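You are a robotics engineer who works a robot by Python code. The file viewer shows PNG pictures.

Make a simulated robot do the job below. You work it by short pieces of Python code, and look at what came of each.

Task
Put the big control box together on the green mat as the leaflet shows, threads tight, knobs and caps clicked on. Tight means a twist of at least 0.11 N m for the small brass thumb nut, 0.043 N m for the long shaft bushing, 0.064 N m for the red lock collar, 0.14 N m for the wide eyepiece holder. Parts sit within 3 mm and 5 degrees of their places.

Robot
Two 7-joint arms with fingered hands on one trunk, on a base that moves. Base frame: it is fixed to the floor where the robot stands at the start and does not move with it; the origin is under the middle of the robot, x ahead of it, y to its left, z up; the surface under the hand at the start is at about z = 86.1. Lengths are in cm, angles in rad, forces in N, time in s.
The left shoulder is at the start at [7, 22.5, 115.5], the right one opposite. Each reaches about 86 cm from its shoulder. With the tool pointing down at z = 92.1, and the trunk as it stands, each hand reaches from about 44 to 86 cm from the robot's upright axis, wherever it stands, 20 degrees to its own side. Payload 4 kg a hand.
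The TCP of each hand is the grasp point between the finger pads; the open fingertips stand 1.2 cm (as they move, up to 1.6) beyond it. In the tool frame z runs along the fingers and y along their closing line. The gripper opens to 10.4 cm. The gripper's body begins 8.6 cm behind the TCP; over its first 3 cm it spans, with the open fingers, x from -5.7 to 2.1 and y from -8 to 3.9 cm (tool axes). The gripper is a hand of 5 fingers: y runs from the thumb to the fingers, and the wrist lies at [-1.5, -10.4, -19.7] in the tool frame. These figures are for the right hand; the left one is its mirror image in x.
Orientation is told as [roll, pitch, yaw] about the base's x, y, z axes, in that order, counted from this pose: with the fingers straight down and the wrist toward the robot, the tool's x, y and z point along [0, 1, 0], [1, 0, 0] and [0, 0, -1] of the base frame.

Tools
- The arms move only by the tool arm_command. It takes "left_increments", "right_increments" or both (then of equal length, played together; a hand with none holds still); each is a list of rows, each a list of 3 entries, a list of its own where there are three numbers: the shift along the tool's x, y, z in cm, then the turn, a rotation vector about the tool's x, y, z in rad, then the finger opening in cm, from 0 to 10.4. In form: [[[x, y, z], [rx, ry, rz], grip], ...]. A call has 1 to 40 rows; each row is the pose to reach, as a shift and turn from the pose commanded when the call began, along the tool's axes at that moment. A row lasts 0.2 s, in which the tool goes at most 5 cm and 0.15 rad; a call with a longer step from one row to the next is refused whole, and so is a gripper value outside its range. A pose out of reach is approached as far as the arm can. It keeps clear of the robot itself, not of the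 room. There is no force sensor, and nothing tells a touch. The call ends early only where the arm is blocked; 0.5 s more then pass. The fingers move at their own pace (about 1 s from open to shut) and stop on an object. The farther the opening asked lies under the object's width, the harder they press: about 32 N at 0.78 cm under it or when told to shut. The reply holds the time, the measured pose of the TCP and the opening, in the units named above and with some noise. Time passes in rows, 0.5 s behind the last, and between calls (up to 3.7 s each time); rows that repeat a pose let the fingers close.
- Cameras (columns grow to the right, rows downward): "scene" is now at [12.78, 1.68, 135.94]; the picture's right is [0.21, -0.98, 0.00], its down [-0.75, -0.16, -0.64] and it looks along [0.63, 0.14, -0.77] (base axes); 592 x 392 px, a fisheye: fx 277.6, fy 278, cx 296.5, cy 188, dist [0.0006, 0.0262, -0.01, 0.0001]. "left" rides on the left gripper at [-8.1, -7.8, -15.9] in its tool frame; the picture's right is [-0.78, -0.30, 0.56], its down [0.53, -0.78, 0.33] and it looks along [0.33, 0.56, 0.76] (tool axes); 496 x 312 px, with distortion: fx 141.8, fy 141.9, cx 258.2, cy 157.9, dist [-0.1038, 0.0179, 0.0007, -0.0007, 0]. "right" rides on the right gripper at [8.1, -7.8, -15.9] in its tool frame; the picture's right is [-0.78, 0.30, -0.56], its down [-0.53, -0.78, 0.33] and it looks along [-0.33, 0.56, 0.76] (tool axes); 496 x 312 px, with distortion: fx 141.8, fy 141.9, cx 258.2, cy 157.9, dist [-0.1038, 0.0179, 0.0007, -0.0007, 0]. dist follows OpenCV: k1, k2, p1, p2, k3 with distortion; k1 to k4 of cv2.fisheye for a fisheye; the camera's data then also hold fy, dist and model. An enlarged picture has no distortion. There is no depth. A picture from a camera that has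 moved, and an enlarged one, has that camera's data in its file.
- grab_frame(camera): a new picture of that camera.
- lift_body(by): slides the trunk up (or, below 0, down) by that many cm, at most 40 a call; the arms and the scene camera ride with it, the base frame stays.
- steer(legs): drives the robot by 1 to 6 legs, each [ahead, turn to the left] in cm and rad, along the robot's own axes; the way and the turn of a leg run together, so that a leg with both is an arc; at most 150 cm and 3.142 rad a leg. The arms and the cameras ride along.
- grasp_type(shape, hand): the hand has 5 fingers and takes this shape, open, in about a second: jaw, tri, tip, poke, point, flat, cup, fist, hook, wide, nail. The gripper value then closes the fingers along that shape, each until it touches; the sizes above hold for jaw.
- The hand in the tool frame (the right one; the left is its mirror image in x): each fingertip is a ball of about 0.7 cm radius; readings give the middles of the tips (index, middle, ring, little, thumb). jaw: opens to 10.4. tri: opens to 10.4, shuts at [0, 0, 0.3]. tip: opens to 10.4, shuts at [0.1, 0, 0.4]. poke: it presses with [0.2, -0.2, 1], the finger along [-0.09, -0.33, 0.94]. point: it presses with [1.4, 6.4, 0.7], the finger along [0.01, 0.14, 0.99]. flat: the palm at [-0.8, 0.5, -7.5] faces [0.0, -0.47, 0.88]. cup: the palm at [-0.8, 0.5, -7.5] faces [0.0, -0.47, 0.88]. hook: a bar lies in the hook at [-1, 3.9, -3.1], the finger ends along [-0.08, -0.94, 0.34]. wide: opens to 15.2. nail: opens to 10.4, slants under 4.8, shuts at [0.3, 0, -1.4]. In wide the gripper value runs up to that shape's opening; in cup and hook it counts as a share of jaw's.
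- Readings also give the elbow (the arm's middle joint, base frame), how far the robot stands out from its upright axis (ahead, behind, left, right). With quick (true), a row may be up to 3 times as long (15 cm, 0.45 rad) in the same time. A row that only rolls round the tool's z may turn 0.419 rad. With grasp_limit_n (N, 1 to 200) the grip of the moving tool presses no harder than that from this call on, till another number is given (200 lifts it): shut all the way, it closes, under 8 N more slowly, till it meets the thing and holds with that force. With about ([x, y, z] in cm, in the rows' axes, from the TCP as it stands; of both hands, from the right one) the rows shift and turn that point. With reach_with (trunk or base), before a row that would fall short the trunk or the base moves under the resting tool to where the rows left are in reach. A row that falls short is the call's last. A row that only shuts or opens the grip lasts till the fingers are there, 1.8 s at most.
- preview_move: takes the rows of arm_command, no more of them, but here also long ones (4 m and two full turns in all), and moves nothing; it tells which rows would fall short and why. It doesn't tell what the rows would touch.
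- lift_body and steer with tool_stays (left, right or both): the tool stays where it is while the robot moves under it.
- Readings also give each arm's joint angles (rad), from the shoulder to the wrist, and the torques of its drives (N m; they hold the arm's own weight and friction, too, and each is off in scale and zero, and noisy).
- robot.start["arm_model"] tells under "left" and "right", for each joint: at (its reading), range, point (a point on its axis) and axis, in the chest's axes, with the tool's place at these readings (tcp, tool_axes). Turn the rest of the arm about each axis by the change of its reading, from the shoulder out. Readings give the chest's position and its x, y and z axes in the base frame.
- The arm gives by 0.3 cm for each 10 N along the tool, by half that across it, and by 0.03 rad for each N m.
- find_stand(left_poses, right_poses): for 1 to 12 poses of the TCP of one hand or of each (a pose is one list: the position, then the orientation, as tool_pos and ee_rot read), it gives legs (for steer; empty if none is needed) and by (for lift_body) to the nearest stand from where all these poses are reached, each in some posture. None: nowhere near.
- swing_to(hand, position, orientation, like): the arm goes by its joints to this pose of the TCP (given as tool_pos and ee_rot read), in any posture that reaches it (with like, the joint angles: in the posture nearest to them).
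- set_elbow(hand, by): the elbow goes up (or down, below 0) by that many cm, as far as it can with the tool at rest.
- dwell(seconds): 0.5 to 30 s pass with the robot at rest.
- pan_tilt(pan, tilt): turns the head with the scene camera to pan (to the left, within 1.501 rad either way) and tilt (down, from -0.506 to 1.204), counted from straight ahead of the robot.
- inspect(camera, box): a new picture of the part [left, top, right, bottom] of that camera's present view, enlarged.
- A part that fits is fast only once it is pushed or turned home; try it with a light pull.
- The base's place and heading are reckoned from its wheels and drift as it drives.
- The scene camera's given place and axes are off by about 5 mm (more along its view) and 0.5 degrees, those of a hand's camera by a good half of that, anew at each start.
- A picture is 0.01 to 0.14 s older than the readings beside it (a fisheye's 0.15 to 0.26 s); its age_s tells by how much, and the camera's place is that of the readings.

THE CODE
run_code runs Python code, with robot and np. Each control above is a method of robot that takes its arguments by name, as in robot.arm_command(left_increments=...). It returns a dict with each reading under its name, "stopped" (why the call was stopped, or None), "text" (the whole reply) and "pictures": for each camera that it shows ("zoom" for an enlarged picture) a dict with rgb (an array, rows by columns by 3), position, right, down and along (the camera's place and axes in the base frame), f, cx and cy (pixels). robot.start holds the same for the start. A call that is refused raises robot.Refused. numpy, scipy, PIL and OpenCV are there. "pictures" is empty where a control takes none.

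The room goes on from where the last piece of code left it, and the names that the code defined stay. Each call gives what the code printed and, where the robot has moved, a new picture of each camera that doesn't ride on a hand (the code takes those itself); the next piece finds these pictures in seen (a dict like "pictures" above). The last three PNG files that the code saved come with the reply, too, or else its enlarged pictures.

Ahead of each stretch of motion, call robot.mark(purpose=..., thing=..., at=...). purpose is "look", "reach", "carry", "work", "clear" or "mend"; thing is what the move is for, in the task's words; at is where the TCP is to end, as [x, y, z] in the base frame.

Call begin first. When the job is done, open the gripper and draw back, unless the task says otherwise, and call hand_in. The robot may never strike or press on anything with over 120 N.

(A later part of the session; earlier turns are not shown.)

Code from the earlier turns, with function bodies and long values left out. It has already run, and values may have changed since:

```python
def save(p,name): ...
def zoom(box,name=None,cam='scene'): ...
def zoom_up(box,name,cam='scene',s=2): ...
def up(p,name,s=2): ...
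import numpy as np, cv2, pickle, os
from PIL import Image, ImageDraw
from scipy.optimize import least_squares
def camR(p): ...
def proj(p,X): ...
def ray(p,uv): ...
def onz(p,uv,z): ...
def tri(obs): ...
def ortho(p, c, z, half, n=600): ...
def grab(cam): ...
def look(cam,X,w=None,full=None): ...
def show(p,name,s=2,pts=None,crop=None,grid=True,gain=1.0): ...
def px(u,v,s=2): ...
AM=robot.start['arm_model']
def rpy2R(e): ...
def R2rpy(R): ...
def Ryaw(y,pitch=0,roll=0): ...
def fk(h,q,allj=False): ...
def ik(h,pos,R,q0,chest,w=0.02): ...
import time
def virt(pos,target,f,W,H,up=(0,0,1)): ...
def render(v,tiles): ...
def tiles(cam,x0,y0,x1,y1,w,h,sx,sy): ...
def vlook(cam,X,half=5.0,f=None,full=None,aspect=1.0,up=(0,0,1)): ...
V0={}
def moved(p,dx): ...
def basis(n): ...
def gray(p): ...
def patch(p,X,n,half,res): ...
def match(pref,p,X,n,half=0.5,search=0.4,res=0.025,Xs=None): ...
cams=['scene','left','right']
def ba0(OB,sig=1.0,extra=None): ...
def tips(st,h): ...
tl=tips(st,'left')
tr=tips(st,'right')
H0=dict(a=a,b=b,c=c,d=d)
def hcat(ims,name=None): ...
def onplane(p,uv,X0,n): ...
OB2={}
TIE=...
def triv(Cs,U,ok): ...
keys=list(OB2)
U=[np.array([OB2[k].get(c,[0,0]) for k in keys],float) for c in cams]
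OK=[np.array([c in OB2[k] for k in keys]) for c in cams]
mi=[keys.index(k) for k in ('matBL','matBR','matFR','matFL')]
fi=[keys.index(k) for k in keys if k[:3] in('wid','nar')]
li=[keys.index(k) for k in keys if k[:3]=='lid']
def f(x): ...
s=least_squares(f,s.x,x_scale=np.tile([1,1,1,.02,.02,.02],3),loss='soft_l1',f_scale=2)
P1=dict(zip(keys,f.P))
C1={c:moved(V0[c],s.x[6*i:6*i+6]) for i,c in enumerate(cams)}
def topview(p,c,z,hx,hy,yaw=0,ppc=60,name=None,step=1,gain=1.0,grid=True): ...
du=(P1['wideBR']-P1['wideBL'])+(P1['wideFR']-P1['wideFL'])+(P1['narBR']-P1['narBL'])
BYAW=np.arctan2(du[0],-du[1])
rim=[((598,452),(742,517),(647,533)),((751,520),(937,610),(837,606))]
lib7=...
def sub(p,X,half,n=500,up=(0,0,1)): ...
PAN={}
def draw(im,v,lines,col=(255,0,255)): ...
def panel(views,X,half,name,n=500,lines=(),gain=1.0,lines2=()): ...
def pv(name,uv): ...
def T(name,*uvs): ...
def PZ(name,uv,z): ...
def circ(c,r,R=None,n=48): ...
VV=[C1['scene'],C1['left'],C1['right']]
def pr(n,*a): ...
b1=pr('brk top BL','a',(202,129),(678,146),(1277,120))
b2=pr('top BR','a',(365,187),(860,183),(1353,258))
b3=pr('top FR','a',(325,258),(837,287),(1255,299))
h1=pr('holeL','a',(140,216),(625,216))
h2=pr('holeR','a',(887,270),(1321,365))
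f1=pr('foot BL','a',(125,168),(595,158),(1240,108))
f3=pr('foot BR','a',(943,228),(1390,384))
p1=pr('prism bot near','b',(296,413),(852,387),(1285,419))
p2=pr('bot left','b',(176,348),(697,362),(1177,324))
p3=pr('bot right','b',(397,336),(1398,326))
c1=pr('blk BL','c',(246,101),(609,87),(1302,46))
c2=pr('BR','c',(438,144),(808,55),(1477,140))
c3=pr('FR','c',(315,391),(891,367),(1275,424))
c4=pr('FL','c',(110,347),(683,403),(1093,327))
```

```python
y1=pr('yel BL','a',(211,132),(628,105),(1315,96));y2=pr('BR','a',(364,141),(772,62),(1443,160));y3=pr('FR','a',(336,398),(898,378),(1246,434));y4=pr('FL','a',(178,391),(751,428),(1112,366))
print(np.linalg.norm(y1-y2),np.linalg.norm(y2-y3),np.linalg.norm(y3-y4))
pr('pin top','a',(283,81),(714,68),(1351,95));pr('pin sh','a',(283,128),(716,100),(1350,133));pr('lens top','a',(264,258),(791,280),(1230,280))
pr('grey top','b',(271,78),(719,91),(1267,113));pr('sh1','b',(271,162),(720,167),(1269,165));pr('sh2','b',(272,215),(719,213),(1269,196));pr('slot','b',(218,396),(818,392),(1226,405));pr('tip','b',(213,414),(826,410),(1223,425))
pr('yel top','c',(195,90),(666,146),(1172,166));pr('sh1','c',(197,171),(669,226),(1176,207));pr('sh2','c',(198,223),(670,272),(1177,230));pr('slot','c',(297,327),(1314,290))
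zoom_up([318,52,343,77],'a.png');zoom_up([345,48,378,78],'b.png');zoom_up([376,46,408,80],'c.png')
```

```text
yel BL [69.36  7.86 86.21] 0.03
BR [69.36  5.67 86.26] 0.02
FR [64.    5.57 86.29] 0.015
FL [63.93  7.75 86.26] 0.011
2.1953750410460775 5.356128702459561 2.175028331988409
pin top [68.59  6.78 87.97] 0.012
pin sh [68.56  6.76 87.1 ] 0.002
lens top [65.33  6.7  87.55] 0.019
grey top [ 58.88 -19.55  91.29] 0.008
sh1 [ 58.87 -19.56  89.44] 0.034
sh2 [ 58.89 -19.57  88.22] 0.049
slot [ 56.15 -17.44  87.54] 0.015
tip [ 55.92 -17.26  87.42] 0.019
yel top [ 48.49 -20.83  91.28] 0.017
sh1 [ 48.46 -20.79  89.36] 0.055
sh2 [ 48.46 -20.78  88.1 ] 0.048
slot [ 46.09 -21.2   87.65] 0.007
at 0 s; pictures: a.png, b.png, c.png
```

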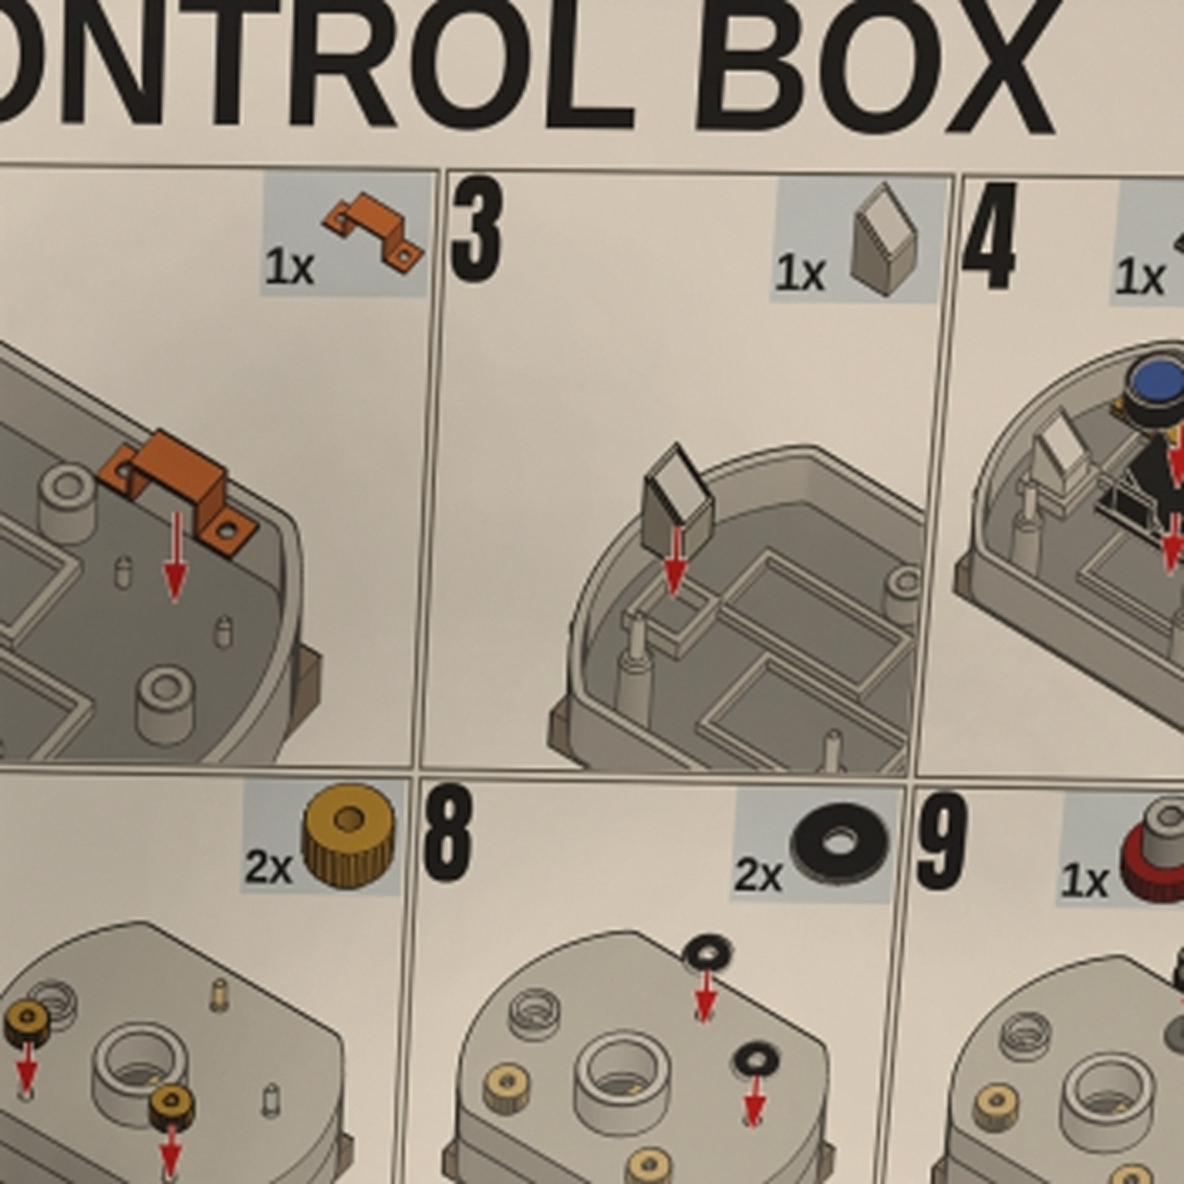

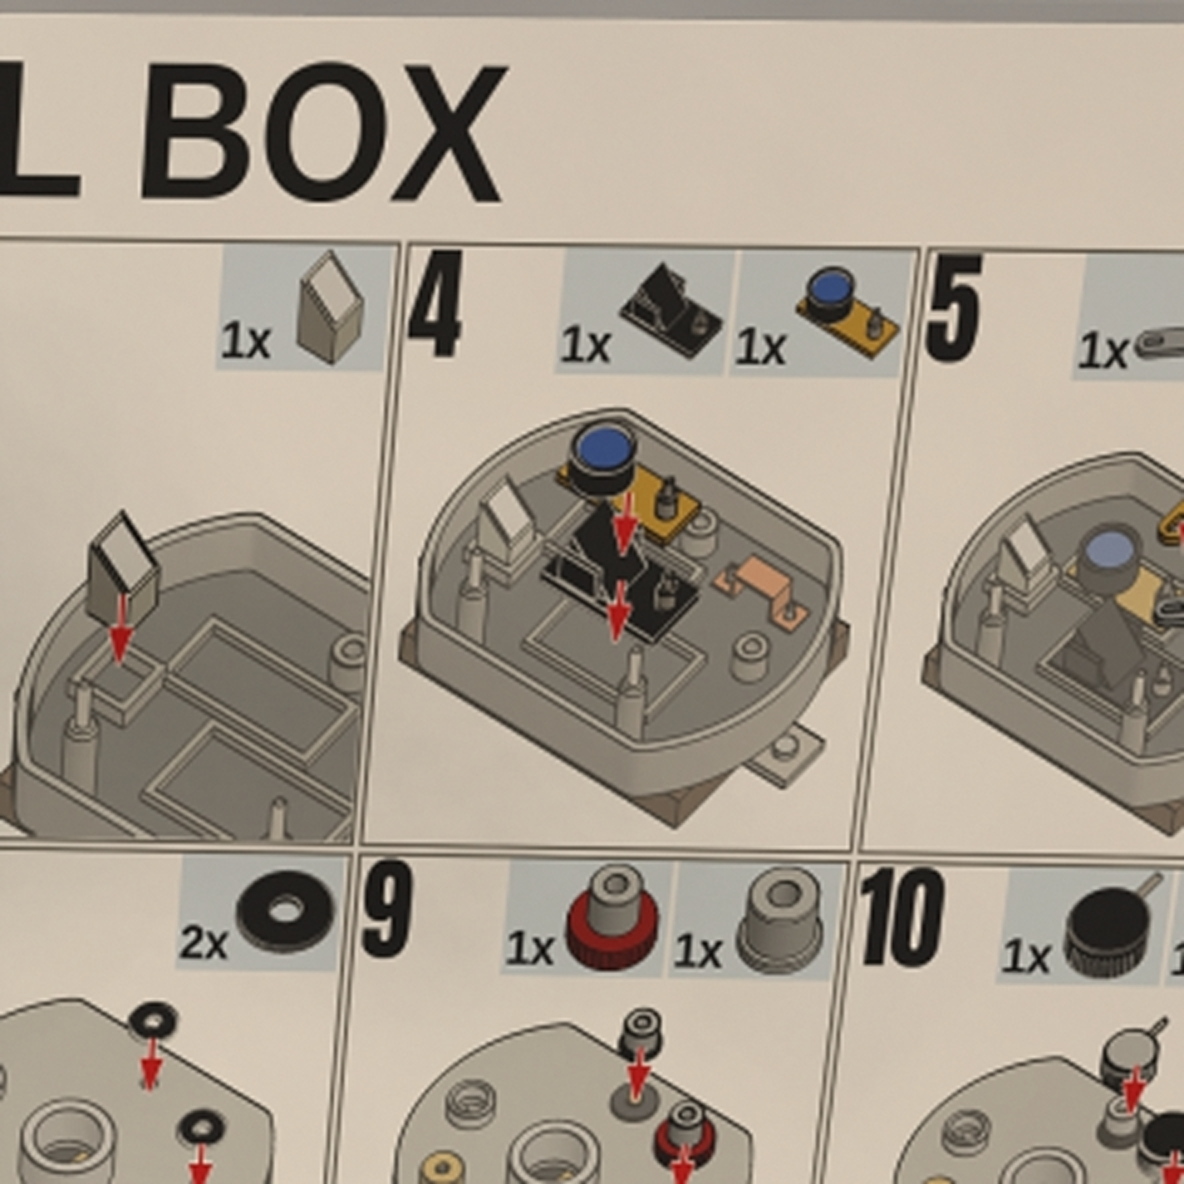

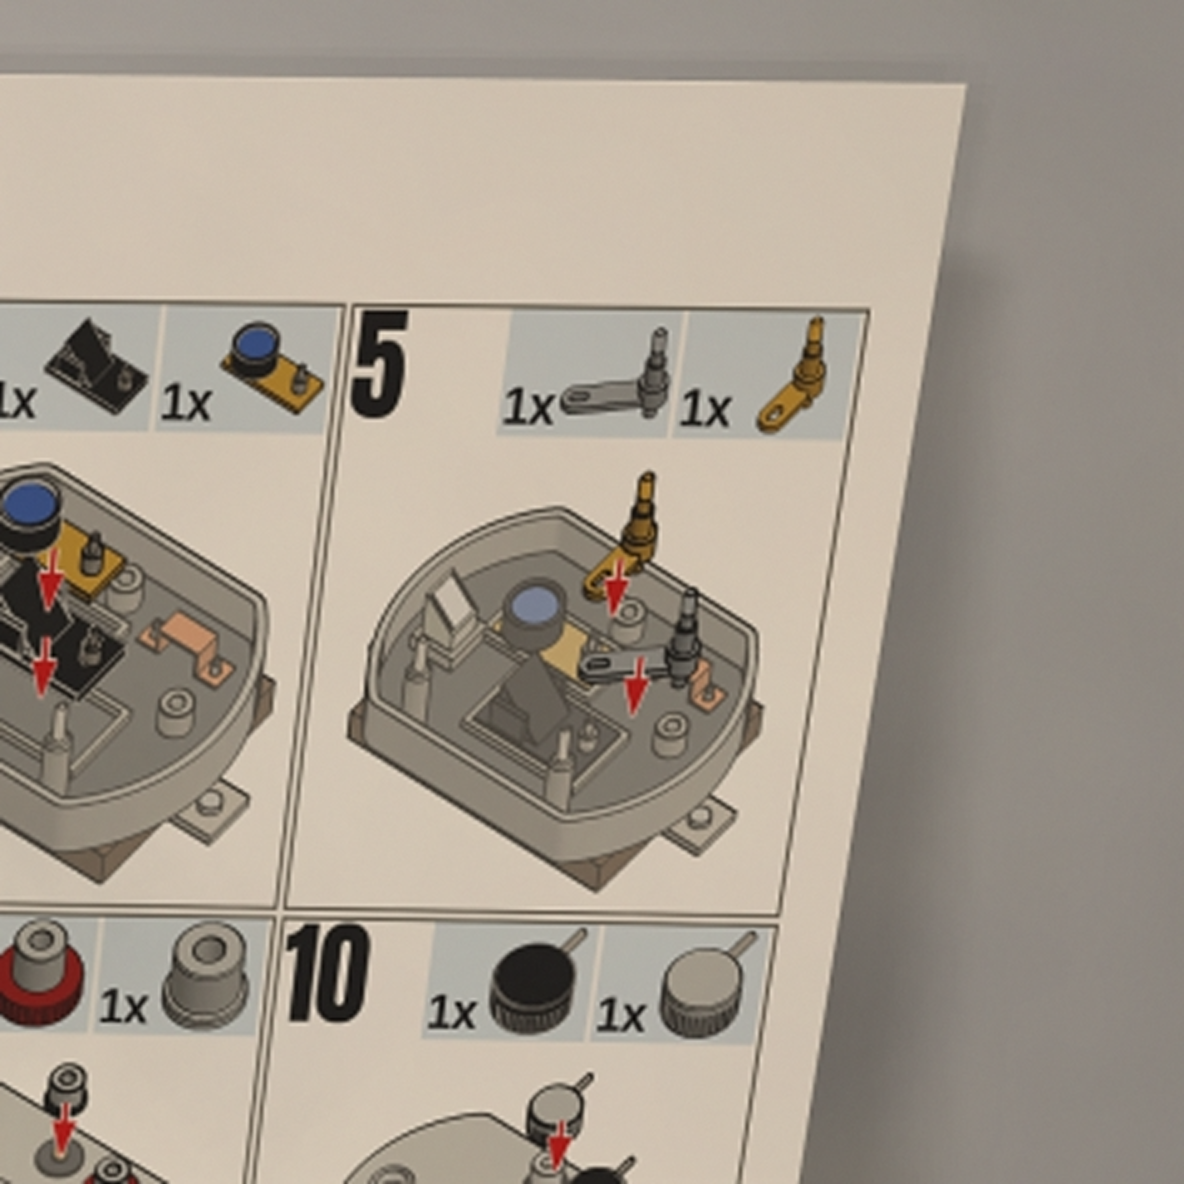

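```python
panel(VV,[51.5,28.3,88.5],4.5,'a.png',gain=1.0);panel(VV,[64.5,14.1,87.3],3.5,'b.png',gain=2.2);panel(VV,[65.7,-0.6,88.5],4,'c.png',gain=2.2);
```

```text
at 0 s; pictures: a.png, b.png, c.png
```

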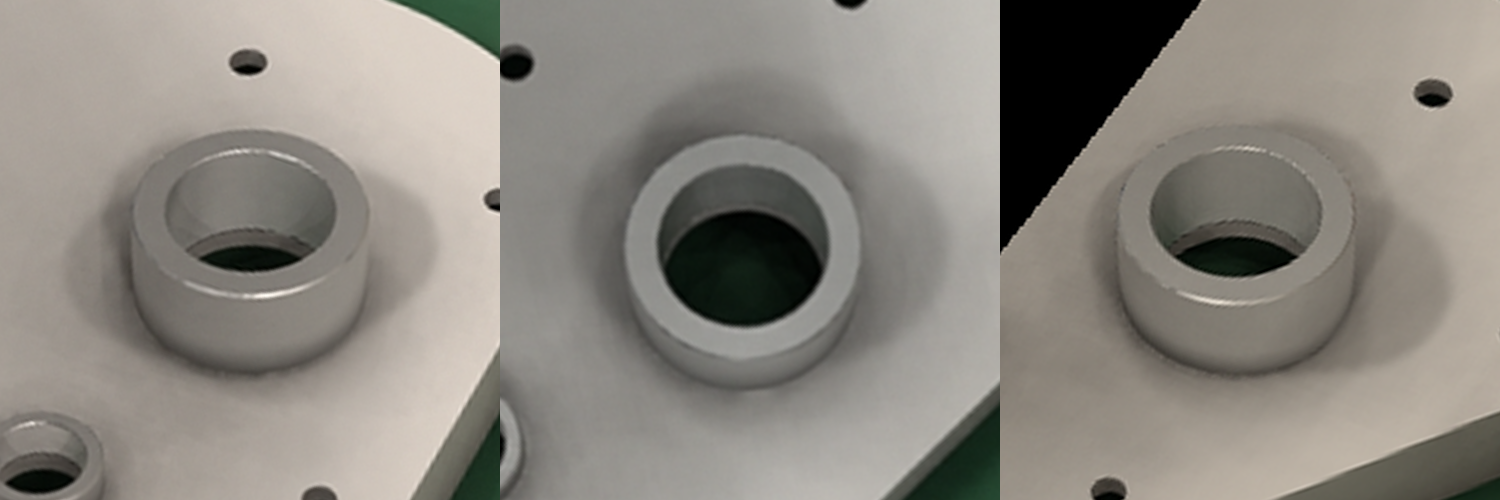

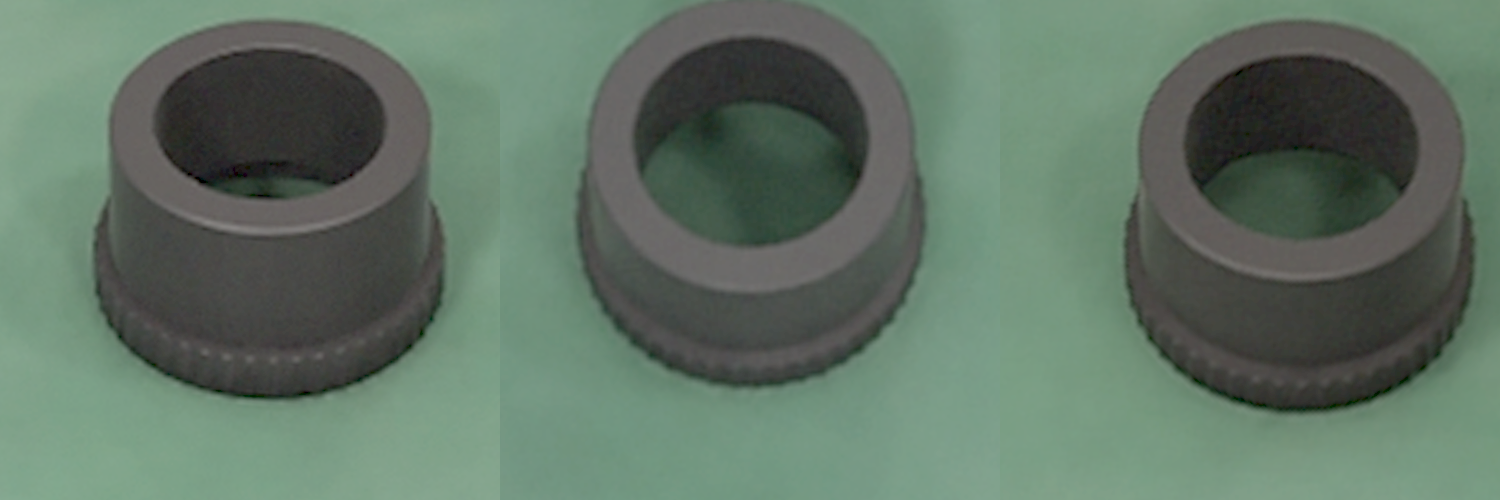

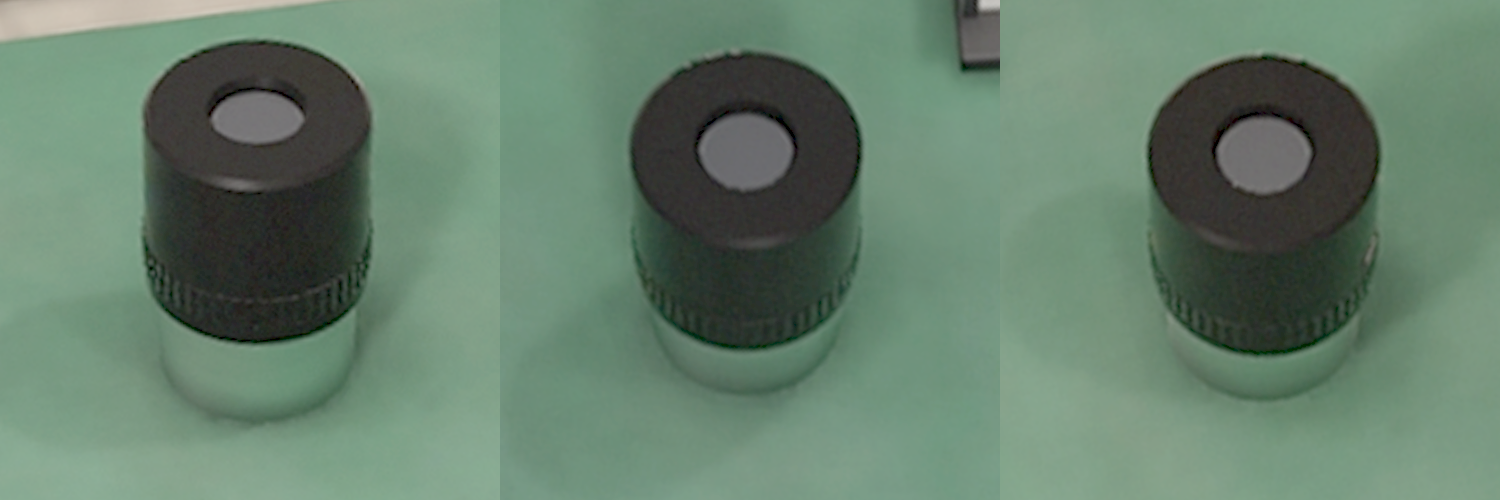

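```python
lib8=r'''
from scipy.ndimage import map_coordinates
def colr(p):
    if 'c' not in p: p['c']=np.sqrt(cv2.GaussianBlur(p['rgb'].astype(np.float32),(0,0),0.7)+4)*16
    return p['c']
def findedges(p,P,P2,rng,pol=0):
    """P: 3D points, P2: neighbours along the edge. search rng px along the normal"""
    a=proj(p,P); t=proj(p,P2)-a; t/=np.linalg.norm(t,axis=1,keepdims=True)+1e-12; n=np.stack([t[:,1],-t[:,0]],1)
    s=np.arange(-rng-1,rng+1.01,0.25); C=colr(p); prof=0
    for o in (-1.0,0,1.0):
        q=a[:,None]+s[None,:,None]*n[:,None]+o*t[:,None]
        prof=prof+np.stack([map_coordinates(C[...,k],[q[...,1],q[...,0]],order=1,mode='nearest') for k in range(3)],-1)/3
    g=prof[:,4:]-prof[:,:-4]; s=s[2:-2]
    m=np.linalg.norm(g,axis=-1)/1.73 if np.isscalar(pol) and pol==0 else np.maximum(g.mean(-1)*np.reshape(pol,(-1,1)),0)
    k=np.argmax(m*np.exp(-0.5*(s/(1.2*rng))**2),1); i=np.arange(len(k))
    for _ in range(4):
        k=np.clip(k,1,len(s)-2); k=k+np.where(m[i,k+1]>m[i,k],1,np.where(m[i,k-1]>m[i,k],-1,0))
    ok=(k>1)&(k<len(s)-2); k=np.clip(k,1,len(s)-2)
    den=m[i,k-1]-2*m[i,k]+m[i,k+1]; d=np.where(den<-1e-6,0.5*(m[i,k-1]-m[i,k+1])/np.minimum(den,-1e-6),0)
    h,w=C.shape[:2]; ok&=(a[:,0]>rng+2)&(a[:,0]<w-rng-3)&(a[:,1]>rng+2)&(a[:,1]<h-rng-3)
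    return a+n*(s[k]+0.25*np.clip(d,-1,1))[:,None],n,m[i,k]*ok
def edgefit(views,model,x0,sig,rngs=(5,3,2,1.5),thr=3.0,verbose=True):
    """model(x,iview,view)->(P,P2[,pol]); sig = prior sigmas about x0"""
    x0=np.array(x0,float); x=x0.copy(); sig=np.array(sig,float)
    for rng in rngs:
        E=[]
        for i,p in enumerate(views):
            m=model(x,i,p)
            if m is None: E.append(None); continue
            e,n,w=findedges(p,m[0],m[1],rng,m[2] if len(m)>2 else 0); E.append((e,n,(w>thr)*np.minimum(w/10,1)**.5))
        def f(y):
            r=[((proj(p,model(y,i,p)[0])-E[i][0])*E[i][1]).sum(1)*E[i][2]/0.5 for i,p in enumerate(views) if E[i] is not None]
            f.r=r; return np.concatenate(r+[(y-x0)/sig])
        s=least_squares(f,x,loss='cauchy',f_scale=max(1,rng/2),x_scale=sig); x=s.x
    f(x)
    if verbose: print('  fit:',[('%d/%d'%(((np.abs(r)<1.5)&(e[2]>0)).sum(),len(r)),round(float(np.median(np.abs(r[e[2]>0]))*.5),2) if (e[2]>0).any() else None) for r,e in zip(f.r,[e for e in E if e is not None])])
    return x
def arc(c,r,R=None,a0=0,a1=2*np.pi,n=48):
    t=np.linspace(a0,a1,n,endpoint=False)+(a1-a0)/n/2; o=[]
    for tt in (t,t+0.01):
        P=np.stack([r*np.cos(tt),r*np.sin(tt),0*tt],-1); o.append(np.asarray(c,float)+(P if R is None else P@R.T))
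    return o
def seg(a,b,n=12,m=0.1):
    a=np.asarray(a,float);b=np.asarray(b,float); t=np.linspace(m,1-m,n)[:,None]
    return [a+(b-a)*t,a+(b-a)*(t+0.01)]
def cat(*L): return [np.concatenate([l[k] for l in L]) for k in (0,1)]
def fitcirc(views,c,r,**k):
    return edgefit(views,lambda x,i,p:arc(x[:3],x[3]),list(c)+[r],[.3,.3,.3,.2],**k)
def fitfoot(views,c,r,**k):
    """near half of a bottom circle with known xy"""
    def m(x,i,p):
        a=np.arctan2(*(p['position']-c)[1::-1]); return arc([c[0],c[1],x[0]],x[1],None,a-1.3,a+1.3,30)
    return edgefit(views,m,[c[2],r],[.3,.2],**k)
'''
open('lib8.py','w').write(lib8); exec(lib8)
c,_=T('a',(250,213),(743,247),(1237,215)); print('lid boss',fitcirc(VV,c,2.1),fitcirc(VV,c,1.5))
c,_=T('b',(270,126),(752,145),(1302,149)); print('holder',fitcirc(VV,c,2.2),fitcirc(VV,c,1.6)); print(fitfoot(VV,np.r_[c[:2],85.9],2.47))
c,_=T('c',(258,114),(746,149),(1264,152)); print('eyepiece',fitcirc(VV,c,1.76)); print(fitfoot(VV,np.r_[c[:2],85.9],1.58))
def row(name,items,half=2.4,gain=1.3,n=330):
    ims=[panel(VV,X,half,None,n,gain=gain) for X in items]; Image.fromarray(np.vstack(ims)).save(name)
row('a.png',[[62.4,34.35,87],[64.6,27.5,86.8],[63.35,-11.7,86.6],[47.3,-14.8,86.7]])
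row('b.png',[[55.9,-9,86.5],[45.8,-7.6,86.5],[39.2,27.6,86.6],[44.5,28.4,88.3]],half=2.6)
```

```text
fit: [('35/48', 0.19), ('48/48', 0.18), ('35/48', 0.24)]
  fit: [('44/48', 0.44), ('48/48', 0.16), ('45/48', 0.21)]
lid boss [51.17 28.06 89.93  2.05] [51.19 28.08 89.87  1.49]
  fit: [('46/48', 0.08), ('42/48', 0.2), ('47/48', 0.06)]
  fit: [('48/48', 0.2), ('48/48', 0.18), ('48/48', 0.19)]
holder [65.46 14.05 88.83  2.26] [65.45 14.05 88.87  1.6 ]
  fit: [('29/30', 0.16), ('29/30', 0.22), ('30/30', 0.31)]
[85.91  2.45]
  fit: [('33/48', 0.37), ('43/48', 0.14), ('43/48', 0.12)]
eyepiece [65.98 -0.72 91.09  1.79]
  fit: [('28/30', 0.19), ('30/30', 0.14), ('27/30', 0.13)]
[85.89  1.6 ]
at 0 s; pictures: a.png, b.png
```

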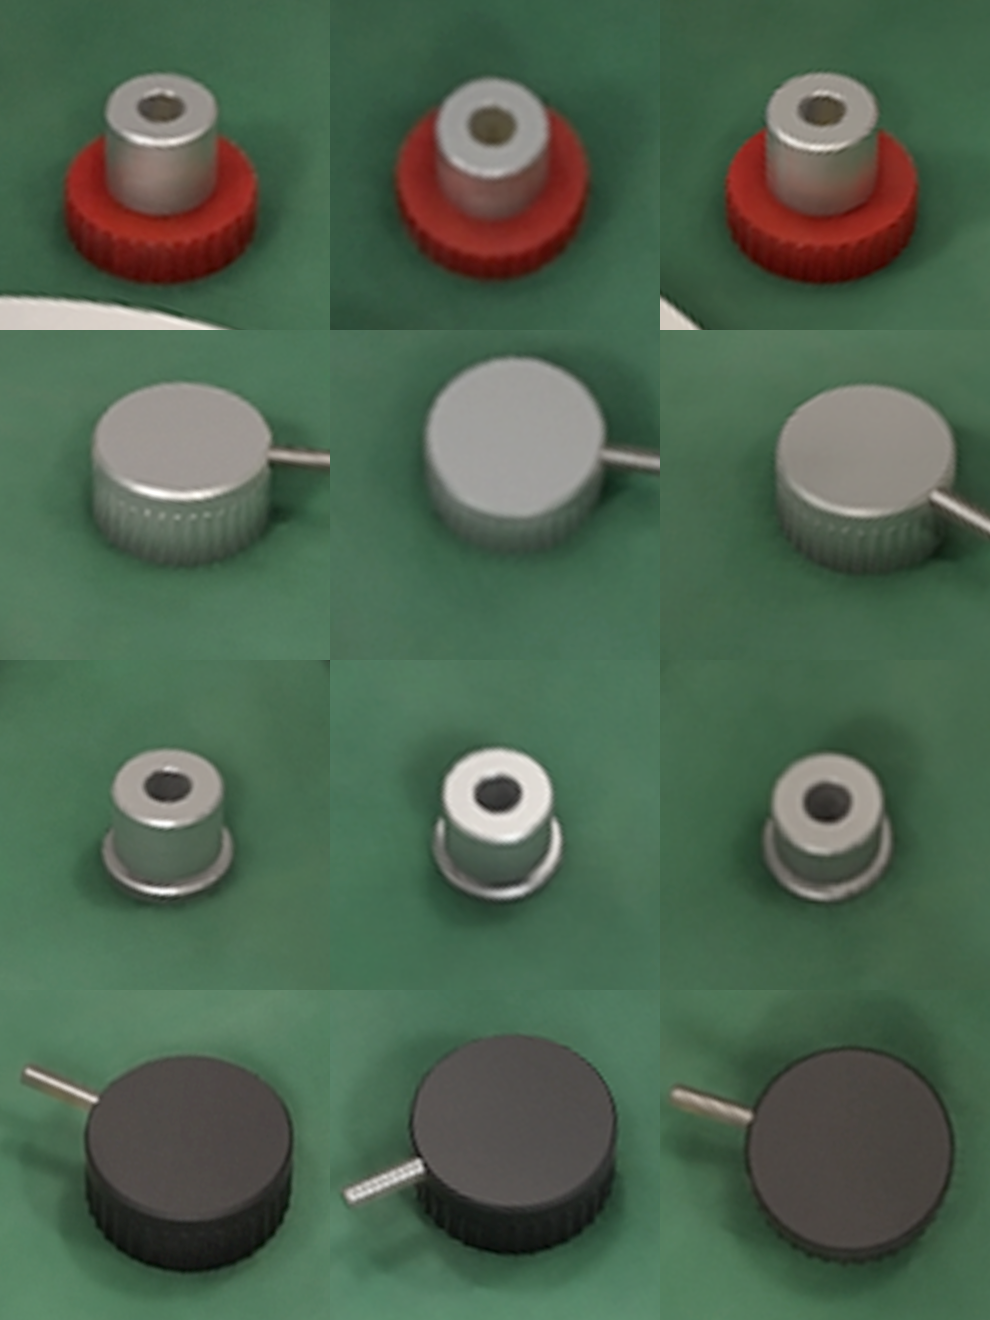

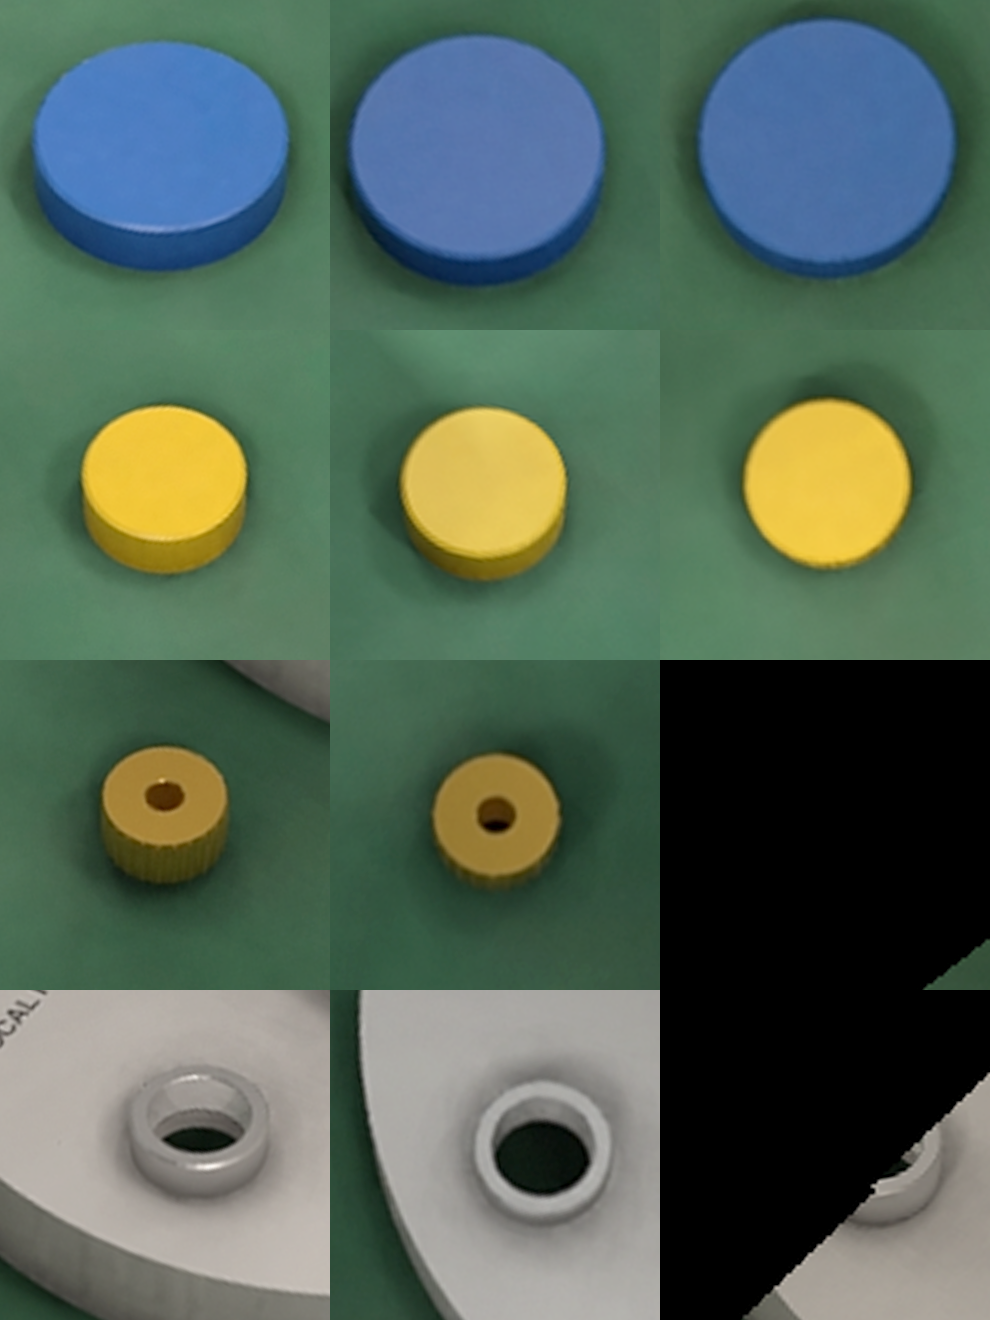

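```python
def guess(X,half,uvs,n=330):
    vs=[sub(p,X,half,n) for p in VV]
    return tri([(vs[int(u//n)],np.array([u%n,v%n],float)) for u,v in uvs])[0]
G={}
for k,X,half,uvs,r,vv in [('red',[62.4,34.35,87],2.4,[(161,109),(492,126),(822,112)],.8,VV),('sknob',[64.6,27.5,86.8],2.4,[(182,440),(515,437),(866,450)],1.3,VV),('bush',[63.35,-11.7,86.6],2.4,[(168,788),(497,795),(828,803)],.8,VV),('bknob',[47.3,-14.8,86.7],2.4,[(189,1137),(513,1122),(850,1150)],1.5,VV),
 ('blue',[55.9,-9,86.5],2.6,[(161,137),(477,147),(827,141)],2.0,VV),('ycap',[45.8,-7.6,86.5],2.6,[(164,473),(484,481),(827,482)],1.3,VV),('nut2',[39.2,27.6,86.6],2.6,[(165,796),(496,815)],1.0,VV[:2]),('port',[44.5,28.4,88.3],2.6,[(199,1118),(543,1144)],1.05,VV[:2])]:
    G[k]=fitcirc(vv,guess(X,half,uvs),r,verbose=False); print(k,G[k])
print('red flange',fitcirc(VV,[62.38,34.35,86.6],1.4,verbose=False))
print('w1',fitcirc(VV,[67.46,-16.26,86.0],1.05,verbose=False),fitcirc(VV,[67.46,-16.26,86.0],.33,verbose=False))
print('w2',fitcirc(VV,[62.25,-17.9,86.0],1.05,verbose=False))
for k,r in (('lidG',.33),('lidY',.33),('lidL',.3),('lidR',.3),('nut2',.3),('bush',.33),('red',.33),('bossG',.32),('bossY',.32)): print(k,fitcirc(VV[:2] if k in('lidY','nut2') else VV,P1[k],r,rngs=(2,1.5),verbose=False))
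lib9=r'''
_A={h:(np.array(AM[h]['axis'])/np.linalg.norm(AM[h]['axis'],axis=1)[:,None],np.array(AM[h]['point'],float),np.array(AM[h]['at']),np.array(AM[h]['tcp'],float),np.array(AM[h]['tool_axes']).T,np.array(AM[h]['range'])) for h in AM}
def _K(a): return np.array([[0,-a[2],a[1]],[a[2],0,-a[0]],[-a[1],a[0],0]])
_KK={h:[(_K(a),_K(a)@_K(a)) for a in _A[h][0]] for h in AM}
def fkj(h,q):
    A,P,at,tcp,Rt,_=_A[h]; R=np.eye(3);t=np.zeros(3);PP=np.zeros((7,3));AA=np.zeros((7,3))
    for i in range(7):
        PP[i]=R@P[i]+t;AA[i]=R@A[i]; d=q[i]-at[i]; K,K2=_KK[h][i]
        R=R@(np.eye(3)+np.sin(d)*K+(1-np.cos(d))*K2); t=PP[i]-R@P[i]
    p=R@tcp+t
    return p,R@Rt,np.vstack([np.cross(AA,p-PP).T,AA.T]),PP
def logR(R): return cv2.Rodrigues(R)[0].ravel()
def expR(v): return cv2.Rodrigues(np.asarray(v,float))[0]
def ikf(h,pos,R,q,it=40):
    lo,hi=_A[h][5].T; q=np.clip(q,lo,hi); mid=(lo+hi)/2; W=np.array([1,1,1,25,25,25.])
    for k in range(it):
        p,Rt,J,_=fkj(h,q); e=np.r_[pos-p,logR(R@Rt.T)]*W; J=J*W[:,None]
        n=np.linalg.norm(e)
        if n>15: e=e*15/n
        Ji=J.T@np.linalg.inv(J@J.T+2*np.eye(6))
        g=np.clip(0.02*(1/(q-lo+0.03)-1/(hi-q+0.03)),-.15,.15)*(k<it-8)
        q=np.clip(q+Ji@e+(np.eye(7)-Ji@J)@g,lo,hi)
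    return q,n,float(np.minimum(q-lo,hi-q).min())
'''
open('lib9.py','w').write(lib9); exec(lib9)
PO={'brk':('left',(56.4,16.2,87),-7),'brkP':('left',(49.2,3.2,89),-26),'prism':('right',(72.4,-15.5,88),124),'prismP':('right',(49.6,13.5,90),-26),'blk':('right',(68.6,-8.5,87.5),60),'blkP':('right',(46,9,89.5),-26),
'yel':('right',(65.3,6.7,87.3),91),'levG':('right',(58.9,-19.6,89),50),'levY':('right',(48.5,-20.8,89),50),'lid':('left',(51.2,28,89),20),'lidP':('left',(46.3,8.7,93),-106),
'nut1':('left',(37.1,35.9,87),10),'nut2':('left',(39.2,27.6,87),0),'nutA':('left',(45,13.8,93),20),'nutB':('left',(41.5,6.6,93),20),'nutB2':('left',(41.5,6.6,93),-130),'red':('left',(62.4,34.3,87),0),'eyeP':('right',(46.3,8.7,99),40),'bushA':('right',(51.4,6.1,93),75),'bushB':('right',(51.4,6.1,93),-50),'ycapP':('right',(49.6,13.5,93),40)}
def Rz(a): return expR([0,0,a])
def stand(x,y,th,z,PO=PO):
    o={}
    for k,(h,p,yaw) in PO.items():
        q=_A[h][2]; pl=Rz(-th)@(np.array(p)-[x,y,z])
        for yy in np.linspace(0,np.radians(yaw)-th,3): q,e,m=ikf(h,pl,Ryaw(yy),q,16)
        q,e,m=ikf(h,pl,Ryaw(np.radians(yaw)-th),q,40)
        o[k]='X%.1f'%e if e>0.1 else '%.2f'%m
    return o
t0=time.time()
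for sd in [(0,0,0,115.5),(6,0.7,0.25,115.5),(6,0.7,0.25,122),(3,0.5,0.35,118),(10,0,0,118),(10,1,0.16,122)]:
    print(sd,' '.join(k+':'+v for k,v in stand(*sd).items()))
print(time.time()-t0)
```

```text
red [62.4  34.41 88.01  0.81]
sknob [65.4  27.62 87.17  1.31]
bush [ 63.33 -11.74  87.35   0.79]
bknob [ 47.07 -15.07  87.32   1.44]
blue [56.22 -9.01 86.84  2.  ]
ycap [45.98 -7.64 86.84  1.29]
nut2 [39.21 27.6  87.35  0.97]
port [45.25 28.27 88.65  1.08]
red flange [62.41 34.43 86.63  1.38]
w1 [ 67.39 -16.2   85.99   1.13] [ 67.4  -16.19  85.99   0.28]
w2 [ 62.22 -17.79  86.     1.13]
lidG [56.12 31.58 87.87  0.34]
lidY [50.17 34.02 87.91  0.34]
lidL [47.76 24.25 87.9   0.29]
lidR [55.69 25.57 87.9   0.28]
nut2 [39.22 27.6  87.33  0.29]
bush [ 63.32 -11.74  87.39   0.33]
red [62.41 34.43 88.02  0.32]
bossG [45.94  2.74 89.12  0.31]
bossY [51.39  6.13 89.11  0.31]
(0, 0, 0, 115.5) brk:0.61 brkP:0.46 prism:X56.1 prismP:0.17 blk:X19.2 blkP:0.27 yel:X35.3 levG:X9.0 levY:X3.4 lid:0.39 lidP:0.68 nut1:0.05 nut2:0.03 nutA:0.21 nutB:0.23 nutB2:0.57 red:0.90 eyeP:0.59 bushA:X5.7 bushB:0.25 ycapP:0.54
(6, 0.7, 0.25, 115.5) brk:0.61 brkP:0.48 prism:X54.3 prismP:0.39 blk:X9.6 blkP:0.39 yel:X21.0 levG:X5.1 levY:0.13 lid:0.38 lidP:0.75 nut1:0.01 nut2:0.00 nutA:0.23 nutB:0.26 nutB2:0.64 red:0.85 eyeP:0.19 bushA:0.17 bushB:0.35 ycapP:0.40
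(6, 0.7, 0.25, 122) brk:0.68 brkP:0.55 prism:X51.5 prismP:0.38 blk:X10.9 blkP:0.37 yel:X23.6 levG:X4.7 levY:0.17 lid:0.45 lidP:0.79 nut1:0.12 nut2:0.11 nutA:0.24 nutB:0.25 nutB2:0.75 red:0.97 eyeP:0.19 bushA:0.25 bushB:0.35 ycapP:0.44
(3, 0.5, 0.35, 118) brk:0.73 brkP:0.58 prism:X58.3 prismP:0.38 blk:X11.8 blkP:0.37 yel:X23.2 levG:X6.8 levY:0.21 lid:0.51 lidP:0.66 nut1:0.20 nut2:0.21 nutA:0.33 nutB:0.32 nutB2:0.56 red:0.87 eyeP:0.19 bushA:0.12 bushB:0.33 ycapP:0.41
(10, 0, 0, 118) brk:0.27 brkP:0.17 prism:X56.6 prismP:0.11 blk:X9.1 blkP:0.16 yel:X22.7 levG:X1.9 levY:0.04 lid:0.07 lidP:0.37 nut1:X7.8 nut2:X12.1 nutA:X3.2 nutB:X0.1 nutB2:0.36 red:0.56 eyeP:0.30 bushA:0.25 bushB:0.21 ycapP:0.50
(10, 1, 0.16, 122) brk:0.46 brkP:0.36 prism:X56.8 prismP:0.25 blk:X7.8 blkP:0.29 yel:X21.2 levG:X2.4 levY:0.14 lid:0.24 lidP:0.55 nut1:X0.9 nut2:X2.5 nutA:0.10 nutB:0.16 nutB2:0.54 red:0.72 eyeP:0.16 bushA:0.37 bushB:0.35 ycapP:0.41
6.657176494598389
at 0 s; pictures: none, as the robot has not moved
```

```python
QF=np.array(_A['right'][2]); QF[4]+=np.pi; QF[5]*=-1; QF[6]+=np.pi
print(QF,fkj('right',QF)[0],fkj('right',_A['right'][2])[0])
def stand(x,y,th,z,PO=PO,flip=False,showq=False):
    o={}
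    for k,(h,p,yaw) in PO.items():
        q=QF if (flip and h=='right') else _A[h][2]; pl=Rz(-th)@(np.array(p)-[x,y,z])
        for yy in np.linspace(0,np.radians(yaw)-th,8): q,e,m=ikf(h,pl,Ryaw(yy),q,12)
        q,e,m=ikf(h,pl,Ryaw(np.radians(yaw)-th),q,40)
        o[k]='X%.1f'%e if e>0.1 else '%.2f'%m
        if showq: print(k,o[k],q,fkj(h,q)[3][3]+[x,y,z])
    return o
PR={k:v for k,v in PO.items() if v[0]=='right'}
for sd in [(0,0,0,115.5),(6,0.7,0.25,115.5),(6,0.7,0.25,120),(8,1,0.3,120)]:
    print(sd,' '.join(k+':'+v for k,v in stand(*sd,PR,True).items()))
PB={'prism':('right',(72.4,-15.5,88),-56),'prismP':('right',(49.6,13.5,90),-206),'blk':('right',(68.6,-8.5,87.5),-120),'blkP':('right',(46,9,89.5),-206),'yel':('right',(65.3,6.7,87.3),-89),'yelP':('right',(50.7,10.1,89),-206)}
for sd in [(0,0,0,115.5),(6,0.7,0.25,115.5),(6,0.7,0.25,122)]:
    print(sd); stand(*sd,PB,False,True)
def yawpose(p,yaw): return list(p)+[0,0,float(np.radians(yaw))]
print(robot.find_stand(right_poses=[yawpose(v[1],v[2]) for v in PR.values()][:12],left_poses=[yawpose(v[1],v[2]) for v in PO.values() if v[0]=='left'][:12])['text'])
```

```text
[ 1.7   0.73 -0.89  1.98  1.33 -2.    1.07] [ 47.61 -17.9    4.05] [ 47.61 -17.9    4.05]
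(0, 0, 0, 115.5) prism:X13.1 prismP:0.20 blk:0.74 blkP:0.27 yel:0.27 levG:0.90 levY:0.49 eyeP:0.59 bushA:0.76 bushB:0.25 ycapP:0.54
(6, 0.7, 0.25, 115.5) prism:0.23 prismP:0.28 blk:0.90 blkP:0.27 yel:0.85 levG:0.47 levY:0.13 eyeP:0.19 bushA:0.41 bushB:0.24 ycapP:0.40
(6, 0.7, 0.25, 120) prism:0.27 prismP:0.24 blk:0.94 blkP:0.23 yel:0.91 levG:0.51 levY:0.18 eyeP:0.19 bushA:0.43 bushB:0.21 ycapP:0.42
(8, 1, 0.3, 120) prism:0.33 prismP:0.24 blk:0.81 blkP:0.21 yel:0.96 levG:0.42 levY:0.11 eyeP:0.09 bushA:0.32 bushB:0.11 ycapP:0.32
(0, 0, 0, 115.5)
prism 0.52 [ 1.52  0.12 -1.79  0.78 -2.1   1.45 -1.41] [ 39.9  -24.62 113.4 ]
prismP X10.1 [ 1.49 -0.4  -1.46  0.03 -1.24  1.93  0.83] [ 36.5   -7.78 113.24]
blk X11.0 [ 1.74  0.12 -1.88  1.09 -1.42  1.89 -0.16] [ 39.62 -24.54 120.32]
blkP 0.40 [ 1.52 -0.   -1.7   1.08 -0.91  1.48  1.46] [ 39.91 -20.44 113.48]
yel X6.3 [ 1.41 -0.4  -2.    0.03 -1.76  1.78 -1.12] [ 36.16  -7.94 110.08]
yelP 0.24 [ 1.46 -0.17 -1.6   0.68 -1.01  1.65  1.3 ] [ 38.98 -15.09 111.77]
(6, 0.7, 0.25, 115.5)
prism 0.35 [ 1.54  0.73 -1.76  1.53 -2.16  1.66 -1.08] [ 38.82 -42.39 114.31]
prismP 0.71 [ 1.57  0.3  -1.74  1.42 -0.89  1.29  1.66] [ 45.05 -29.82 115.01]
blk 0.17 [ 1.67  0.29 -2.13  0.96 -1.31  1.84 -0.22] [ 45.06 -29.49 117.61]
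blkP 0.79 [ 1.58  0.46 -1.77  1.68 -0.93  1.2   1.74] [ 43.45 -34.63 115.38]
yel 0.21 [ 1.65 -0.03 -2.08  0.95 -1.46  1.8  -0.43] [ 45.89 -19.16 117.16]
yelP 0.70 [ 1.54  0.39 -1.74  1.46 -0.92  1.3   1.62] [ 44.18 -32.66 114.33]
(6, 0.7, 0.25, 122)
prism 0.42 [ 1.39  0.7  -1.73  1.45 -2.26  1.59 -1.05] [ 38.98 -41.56 116.86]
prismP 0.69 [ 1.38  0.29 -1.67  1.36 -1.06  1.29  1.64] [ 44.56 -29.36 115.78]
blk 0.20 [ 1.49  0.27 -2.01  0.86 -1.47  1.81 -0.23] [ 45.11 -28.8  118.62]
blkP 0.80 [ 1.38  0.45 -1.71  1.62 -1.1   1.2   1.71] [ 43.   -34.28 116.  ]
yel 0.23 [ 1.47 -0.05 -2.    0.84 -1.64  1.78 -0.45] [ 45.63 -18.47 118.04]
yelP 0.70 [ 1.36  0.38 -1.66  1.4  -1.08  1.3   1.59] [ 43.65 -32.1  115.2 ]
legs: [[0.0, -0.785], [10.61, 0.0], [0.0, 1.047]]
by: 0.0
at 0 s; pictures: scene
```

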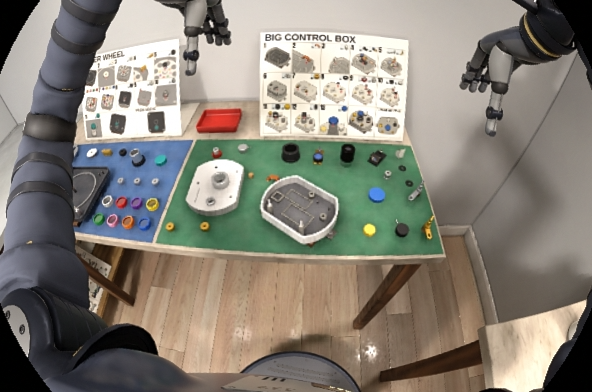

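```python
PO2={'brk':('left',(56.4,16.2,87),-7),'brkP':('left',(49.2,3.2,89),-26),'brkP2':('left',(49.2,3.2,89),-116),'lid':('left',(51.2,28,89),20),'lidP':('left',(46.3,8.7,93),-106),
'nut1':('left',(37.1,35.9,87),-30),'nut2':('left',(39.2,27.6,87),-30),'nutA':('left',(45,13.8,93),30),'nutB':('left',(41.5,6.6,93),30),'nutB2':('left',(41.5,6.6,93),-150),'sk':('left',(65.4,27.6,87),-60),
'levG':('right',(58.9,-19.6,89),10),'levY':('right',(48.5,-20.8,89),10),'levP':('right',(45.9,2.7,92),-25),'eye':('right',(66,-.7,90),0),'eyeP':('right',(46.3,8.7,99),0),'bushA':('right',(51.4,6.1,93),55),'ycap':('right',(46,-7.6,87),0),'bk':('right',(47,-15,87),-40),'w':('right',(67.4,-16.2,86),0)}
PO2.update(PB)
for sd in [(0,0,0.3,118),(3,0.4,0.25,118),(3,0.4,0.25,122),(6,0.7,0.25,120),(3,0.5,0.35,120),(6,0.5,0.16,120),(5,0.7,0.3,124)]:
    print(sd,' '.join(k+':'+v for k,v in stand(*sd,PO2).items()))
```

```text
(0, 0, 0.3, 118) brk:0.75 brkP:0.61 brkP2:0.40 lid:0.53 lidP:0.62 nut1:0.45 nut2:0.38 nutA:0.30 nutB:0.30 nutB2:0.33 sk:0.22 levG:0.47 levY:0.12 levP:0.37 eye:0.53 eyeP:0.40 bushA:0.49 ycap:0.11 bk:0.18 w:0.47 prism:0.45 prismP:0.60 blk:0.10 blkP:0.70 yel:0.18 yelP:0.58
(3, 0.4, 0.25, 118) brk:0.74 brkP:0.60 brkP2:0.55 lid:0.48 lidP:0.69 nut1:0.32 nut2:0.24 nutA:0.29 nutB:0.30 nutB2:0.40 sk:0.73 levG:0.40 levY:0.06 levP:0.34 eye:0.52 eyeP:0.36 bushA:0.43 ycap:0.06 bk:0.13 w:0.44 prism:0.42 prismP:0.65 blk:0.14 blkP:0.74 yel:0.19 yelP:0.63
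(3, 0.4, 0.25, 122) brk:0.80 brkP:0.65 brkP2:0.54 lid:0.54 lidP:0.74 nut1:0.38 nut2:0.31 nutA:0.24 nutB:0.26 nutB2:0.43 sk:0.69 levG:0.40 levY:0.12 levP:0.37 eye:0.45 eyeP:0.36 bushA:0.46 ycap:0.11 bk:0.19 w:0.37 prism:0.47 prismP:0.65 blk:0.16 blkP:0.74 yel:0.21 yelP:0.63
(6, 0.7, 0.25, 120) brk:0.66 brkP:0.52 brkP2:0.60 lid:0.42 lidP:0.77 nut1:0.26 nut2:0.18 nutA:0.26 nutB:0.27 nutB2:0.47 sk:0.83 levG:0.32 levY:X0.2 levP:0.28 eye:0.45 eyeP:0.29 bushA:0.34 ycap:0.01 bk:0.07 w:0.36 prism:0.39 prismP:0.70 blk:0.19 blkP:0.81 yel:0.22 yelP:0.71
(3, 0.5, 0.35, 120) brk:0.72 brkP:0.57 brkP2:0.39 lid:0.53 lidP:0.65 nut1:0.41 nut2:0.35 nutA:0.28 nutB:0.28 nutB2:0.38 sk:0.50 levG:0.36 levY:0.04 levP:0.27 eye:0.44 eyeP:0.27 bushA:0.35 ycap:0.02 bk:0.09 w:0.39 prism:0.40 prismP:0.70 blk:0.18 blkP:0.78 yel:0.23 yelP:0.68
(6, 0.5, 0.16, 120) brk:0.57 brkP:0.45 brkP2:0.73 lid:0.35 lidP:0.69 nut1:0.22 nut2:0.13 nutA:0.23 nutB:0.27 nutB2:0.50 sk:0.85 levG:0.38 levY:0.04 levP:0.35 eye:0.49 eyeP:0.36 bushA:0.42 ycap:0.08 bk:0.14 w:0.38 prism:0.43 prismP:0.55 blk:0.16 blkP:0.72 yel:0.19 yelP:0.64
(5, 0.7, 0.3, 124) brk:0.80 brkP:0.65 brkP2:0.49 lid:0.55 lidP:0.75 nut1:0.38 nut2:0.31 nutA:0.23 nutB:0.24 nutB2:0.47 sk:0.67 levG:0.29 levY:X0.5 levP:0.31 eye:0.37 eyeP:0.28 bushA:0.37 ycap:0.00 bk:0.14 w:0.29 prism:0.45 prismP:0.72 blk:0.21 blkP:0.79 yel:0.24 yelP:0.70
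at 0 s; pictures: none, as the robot has not moved
```

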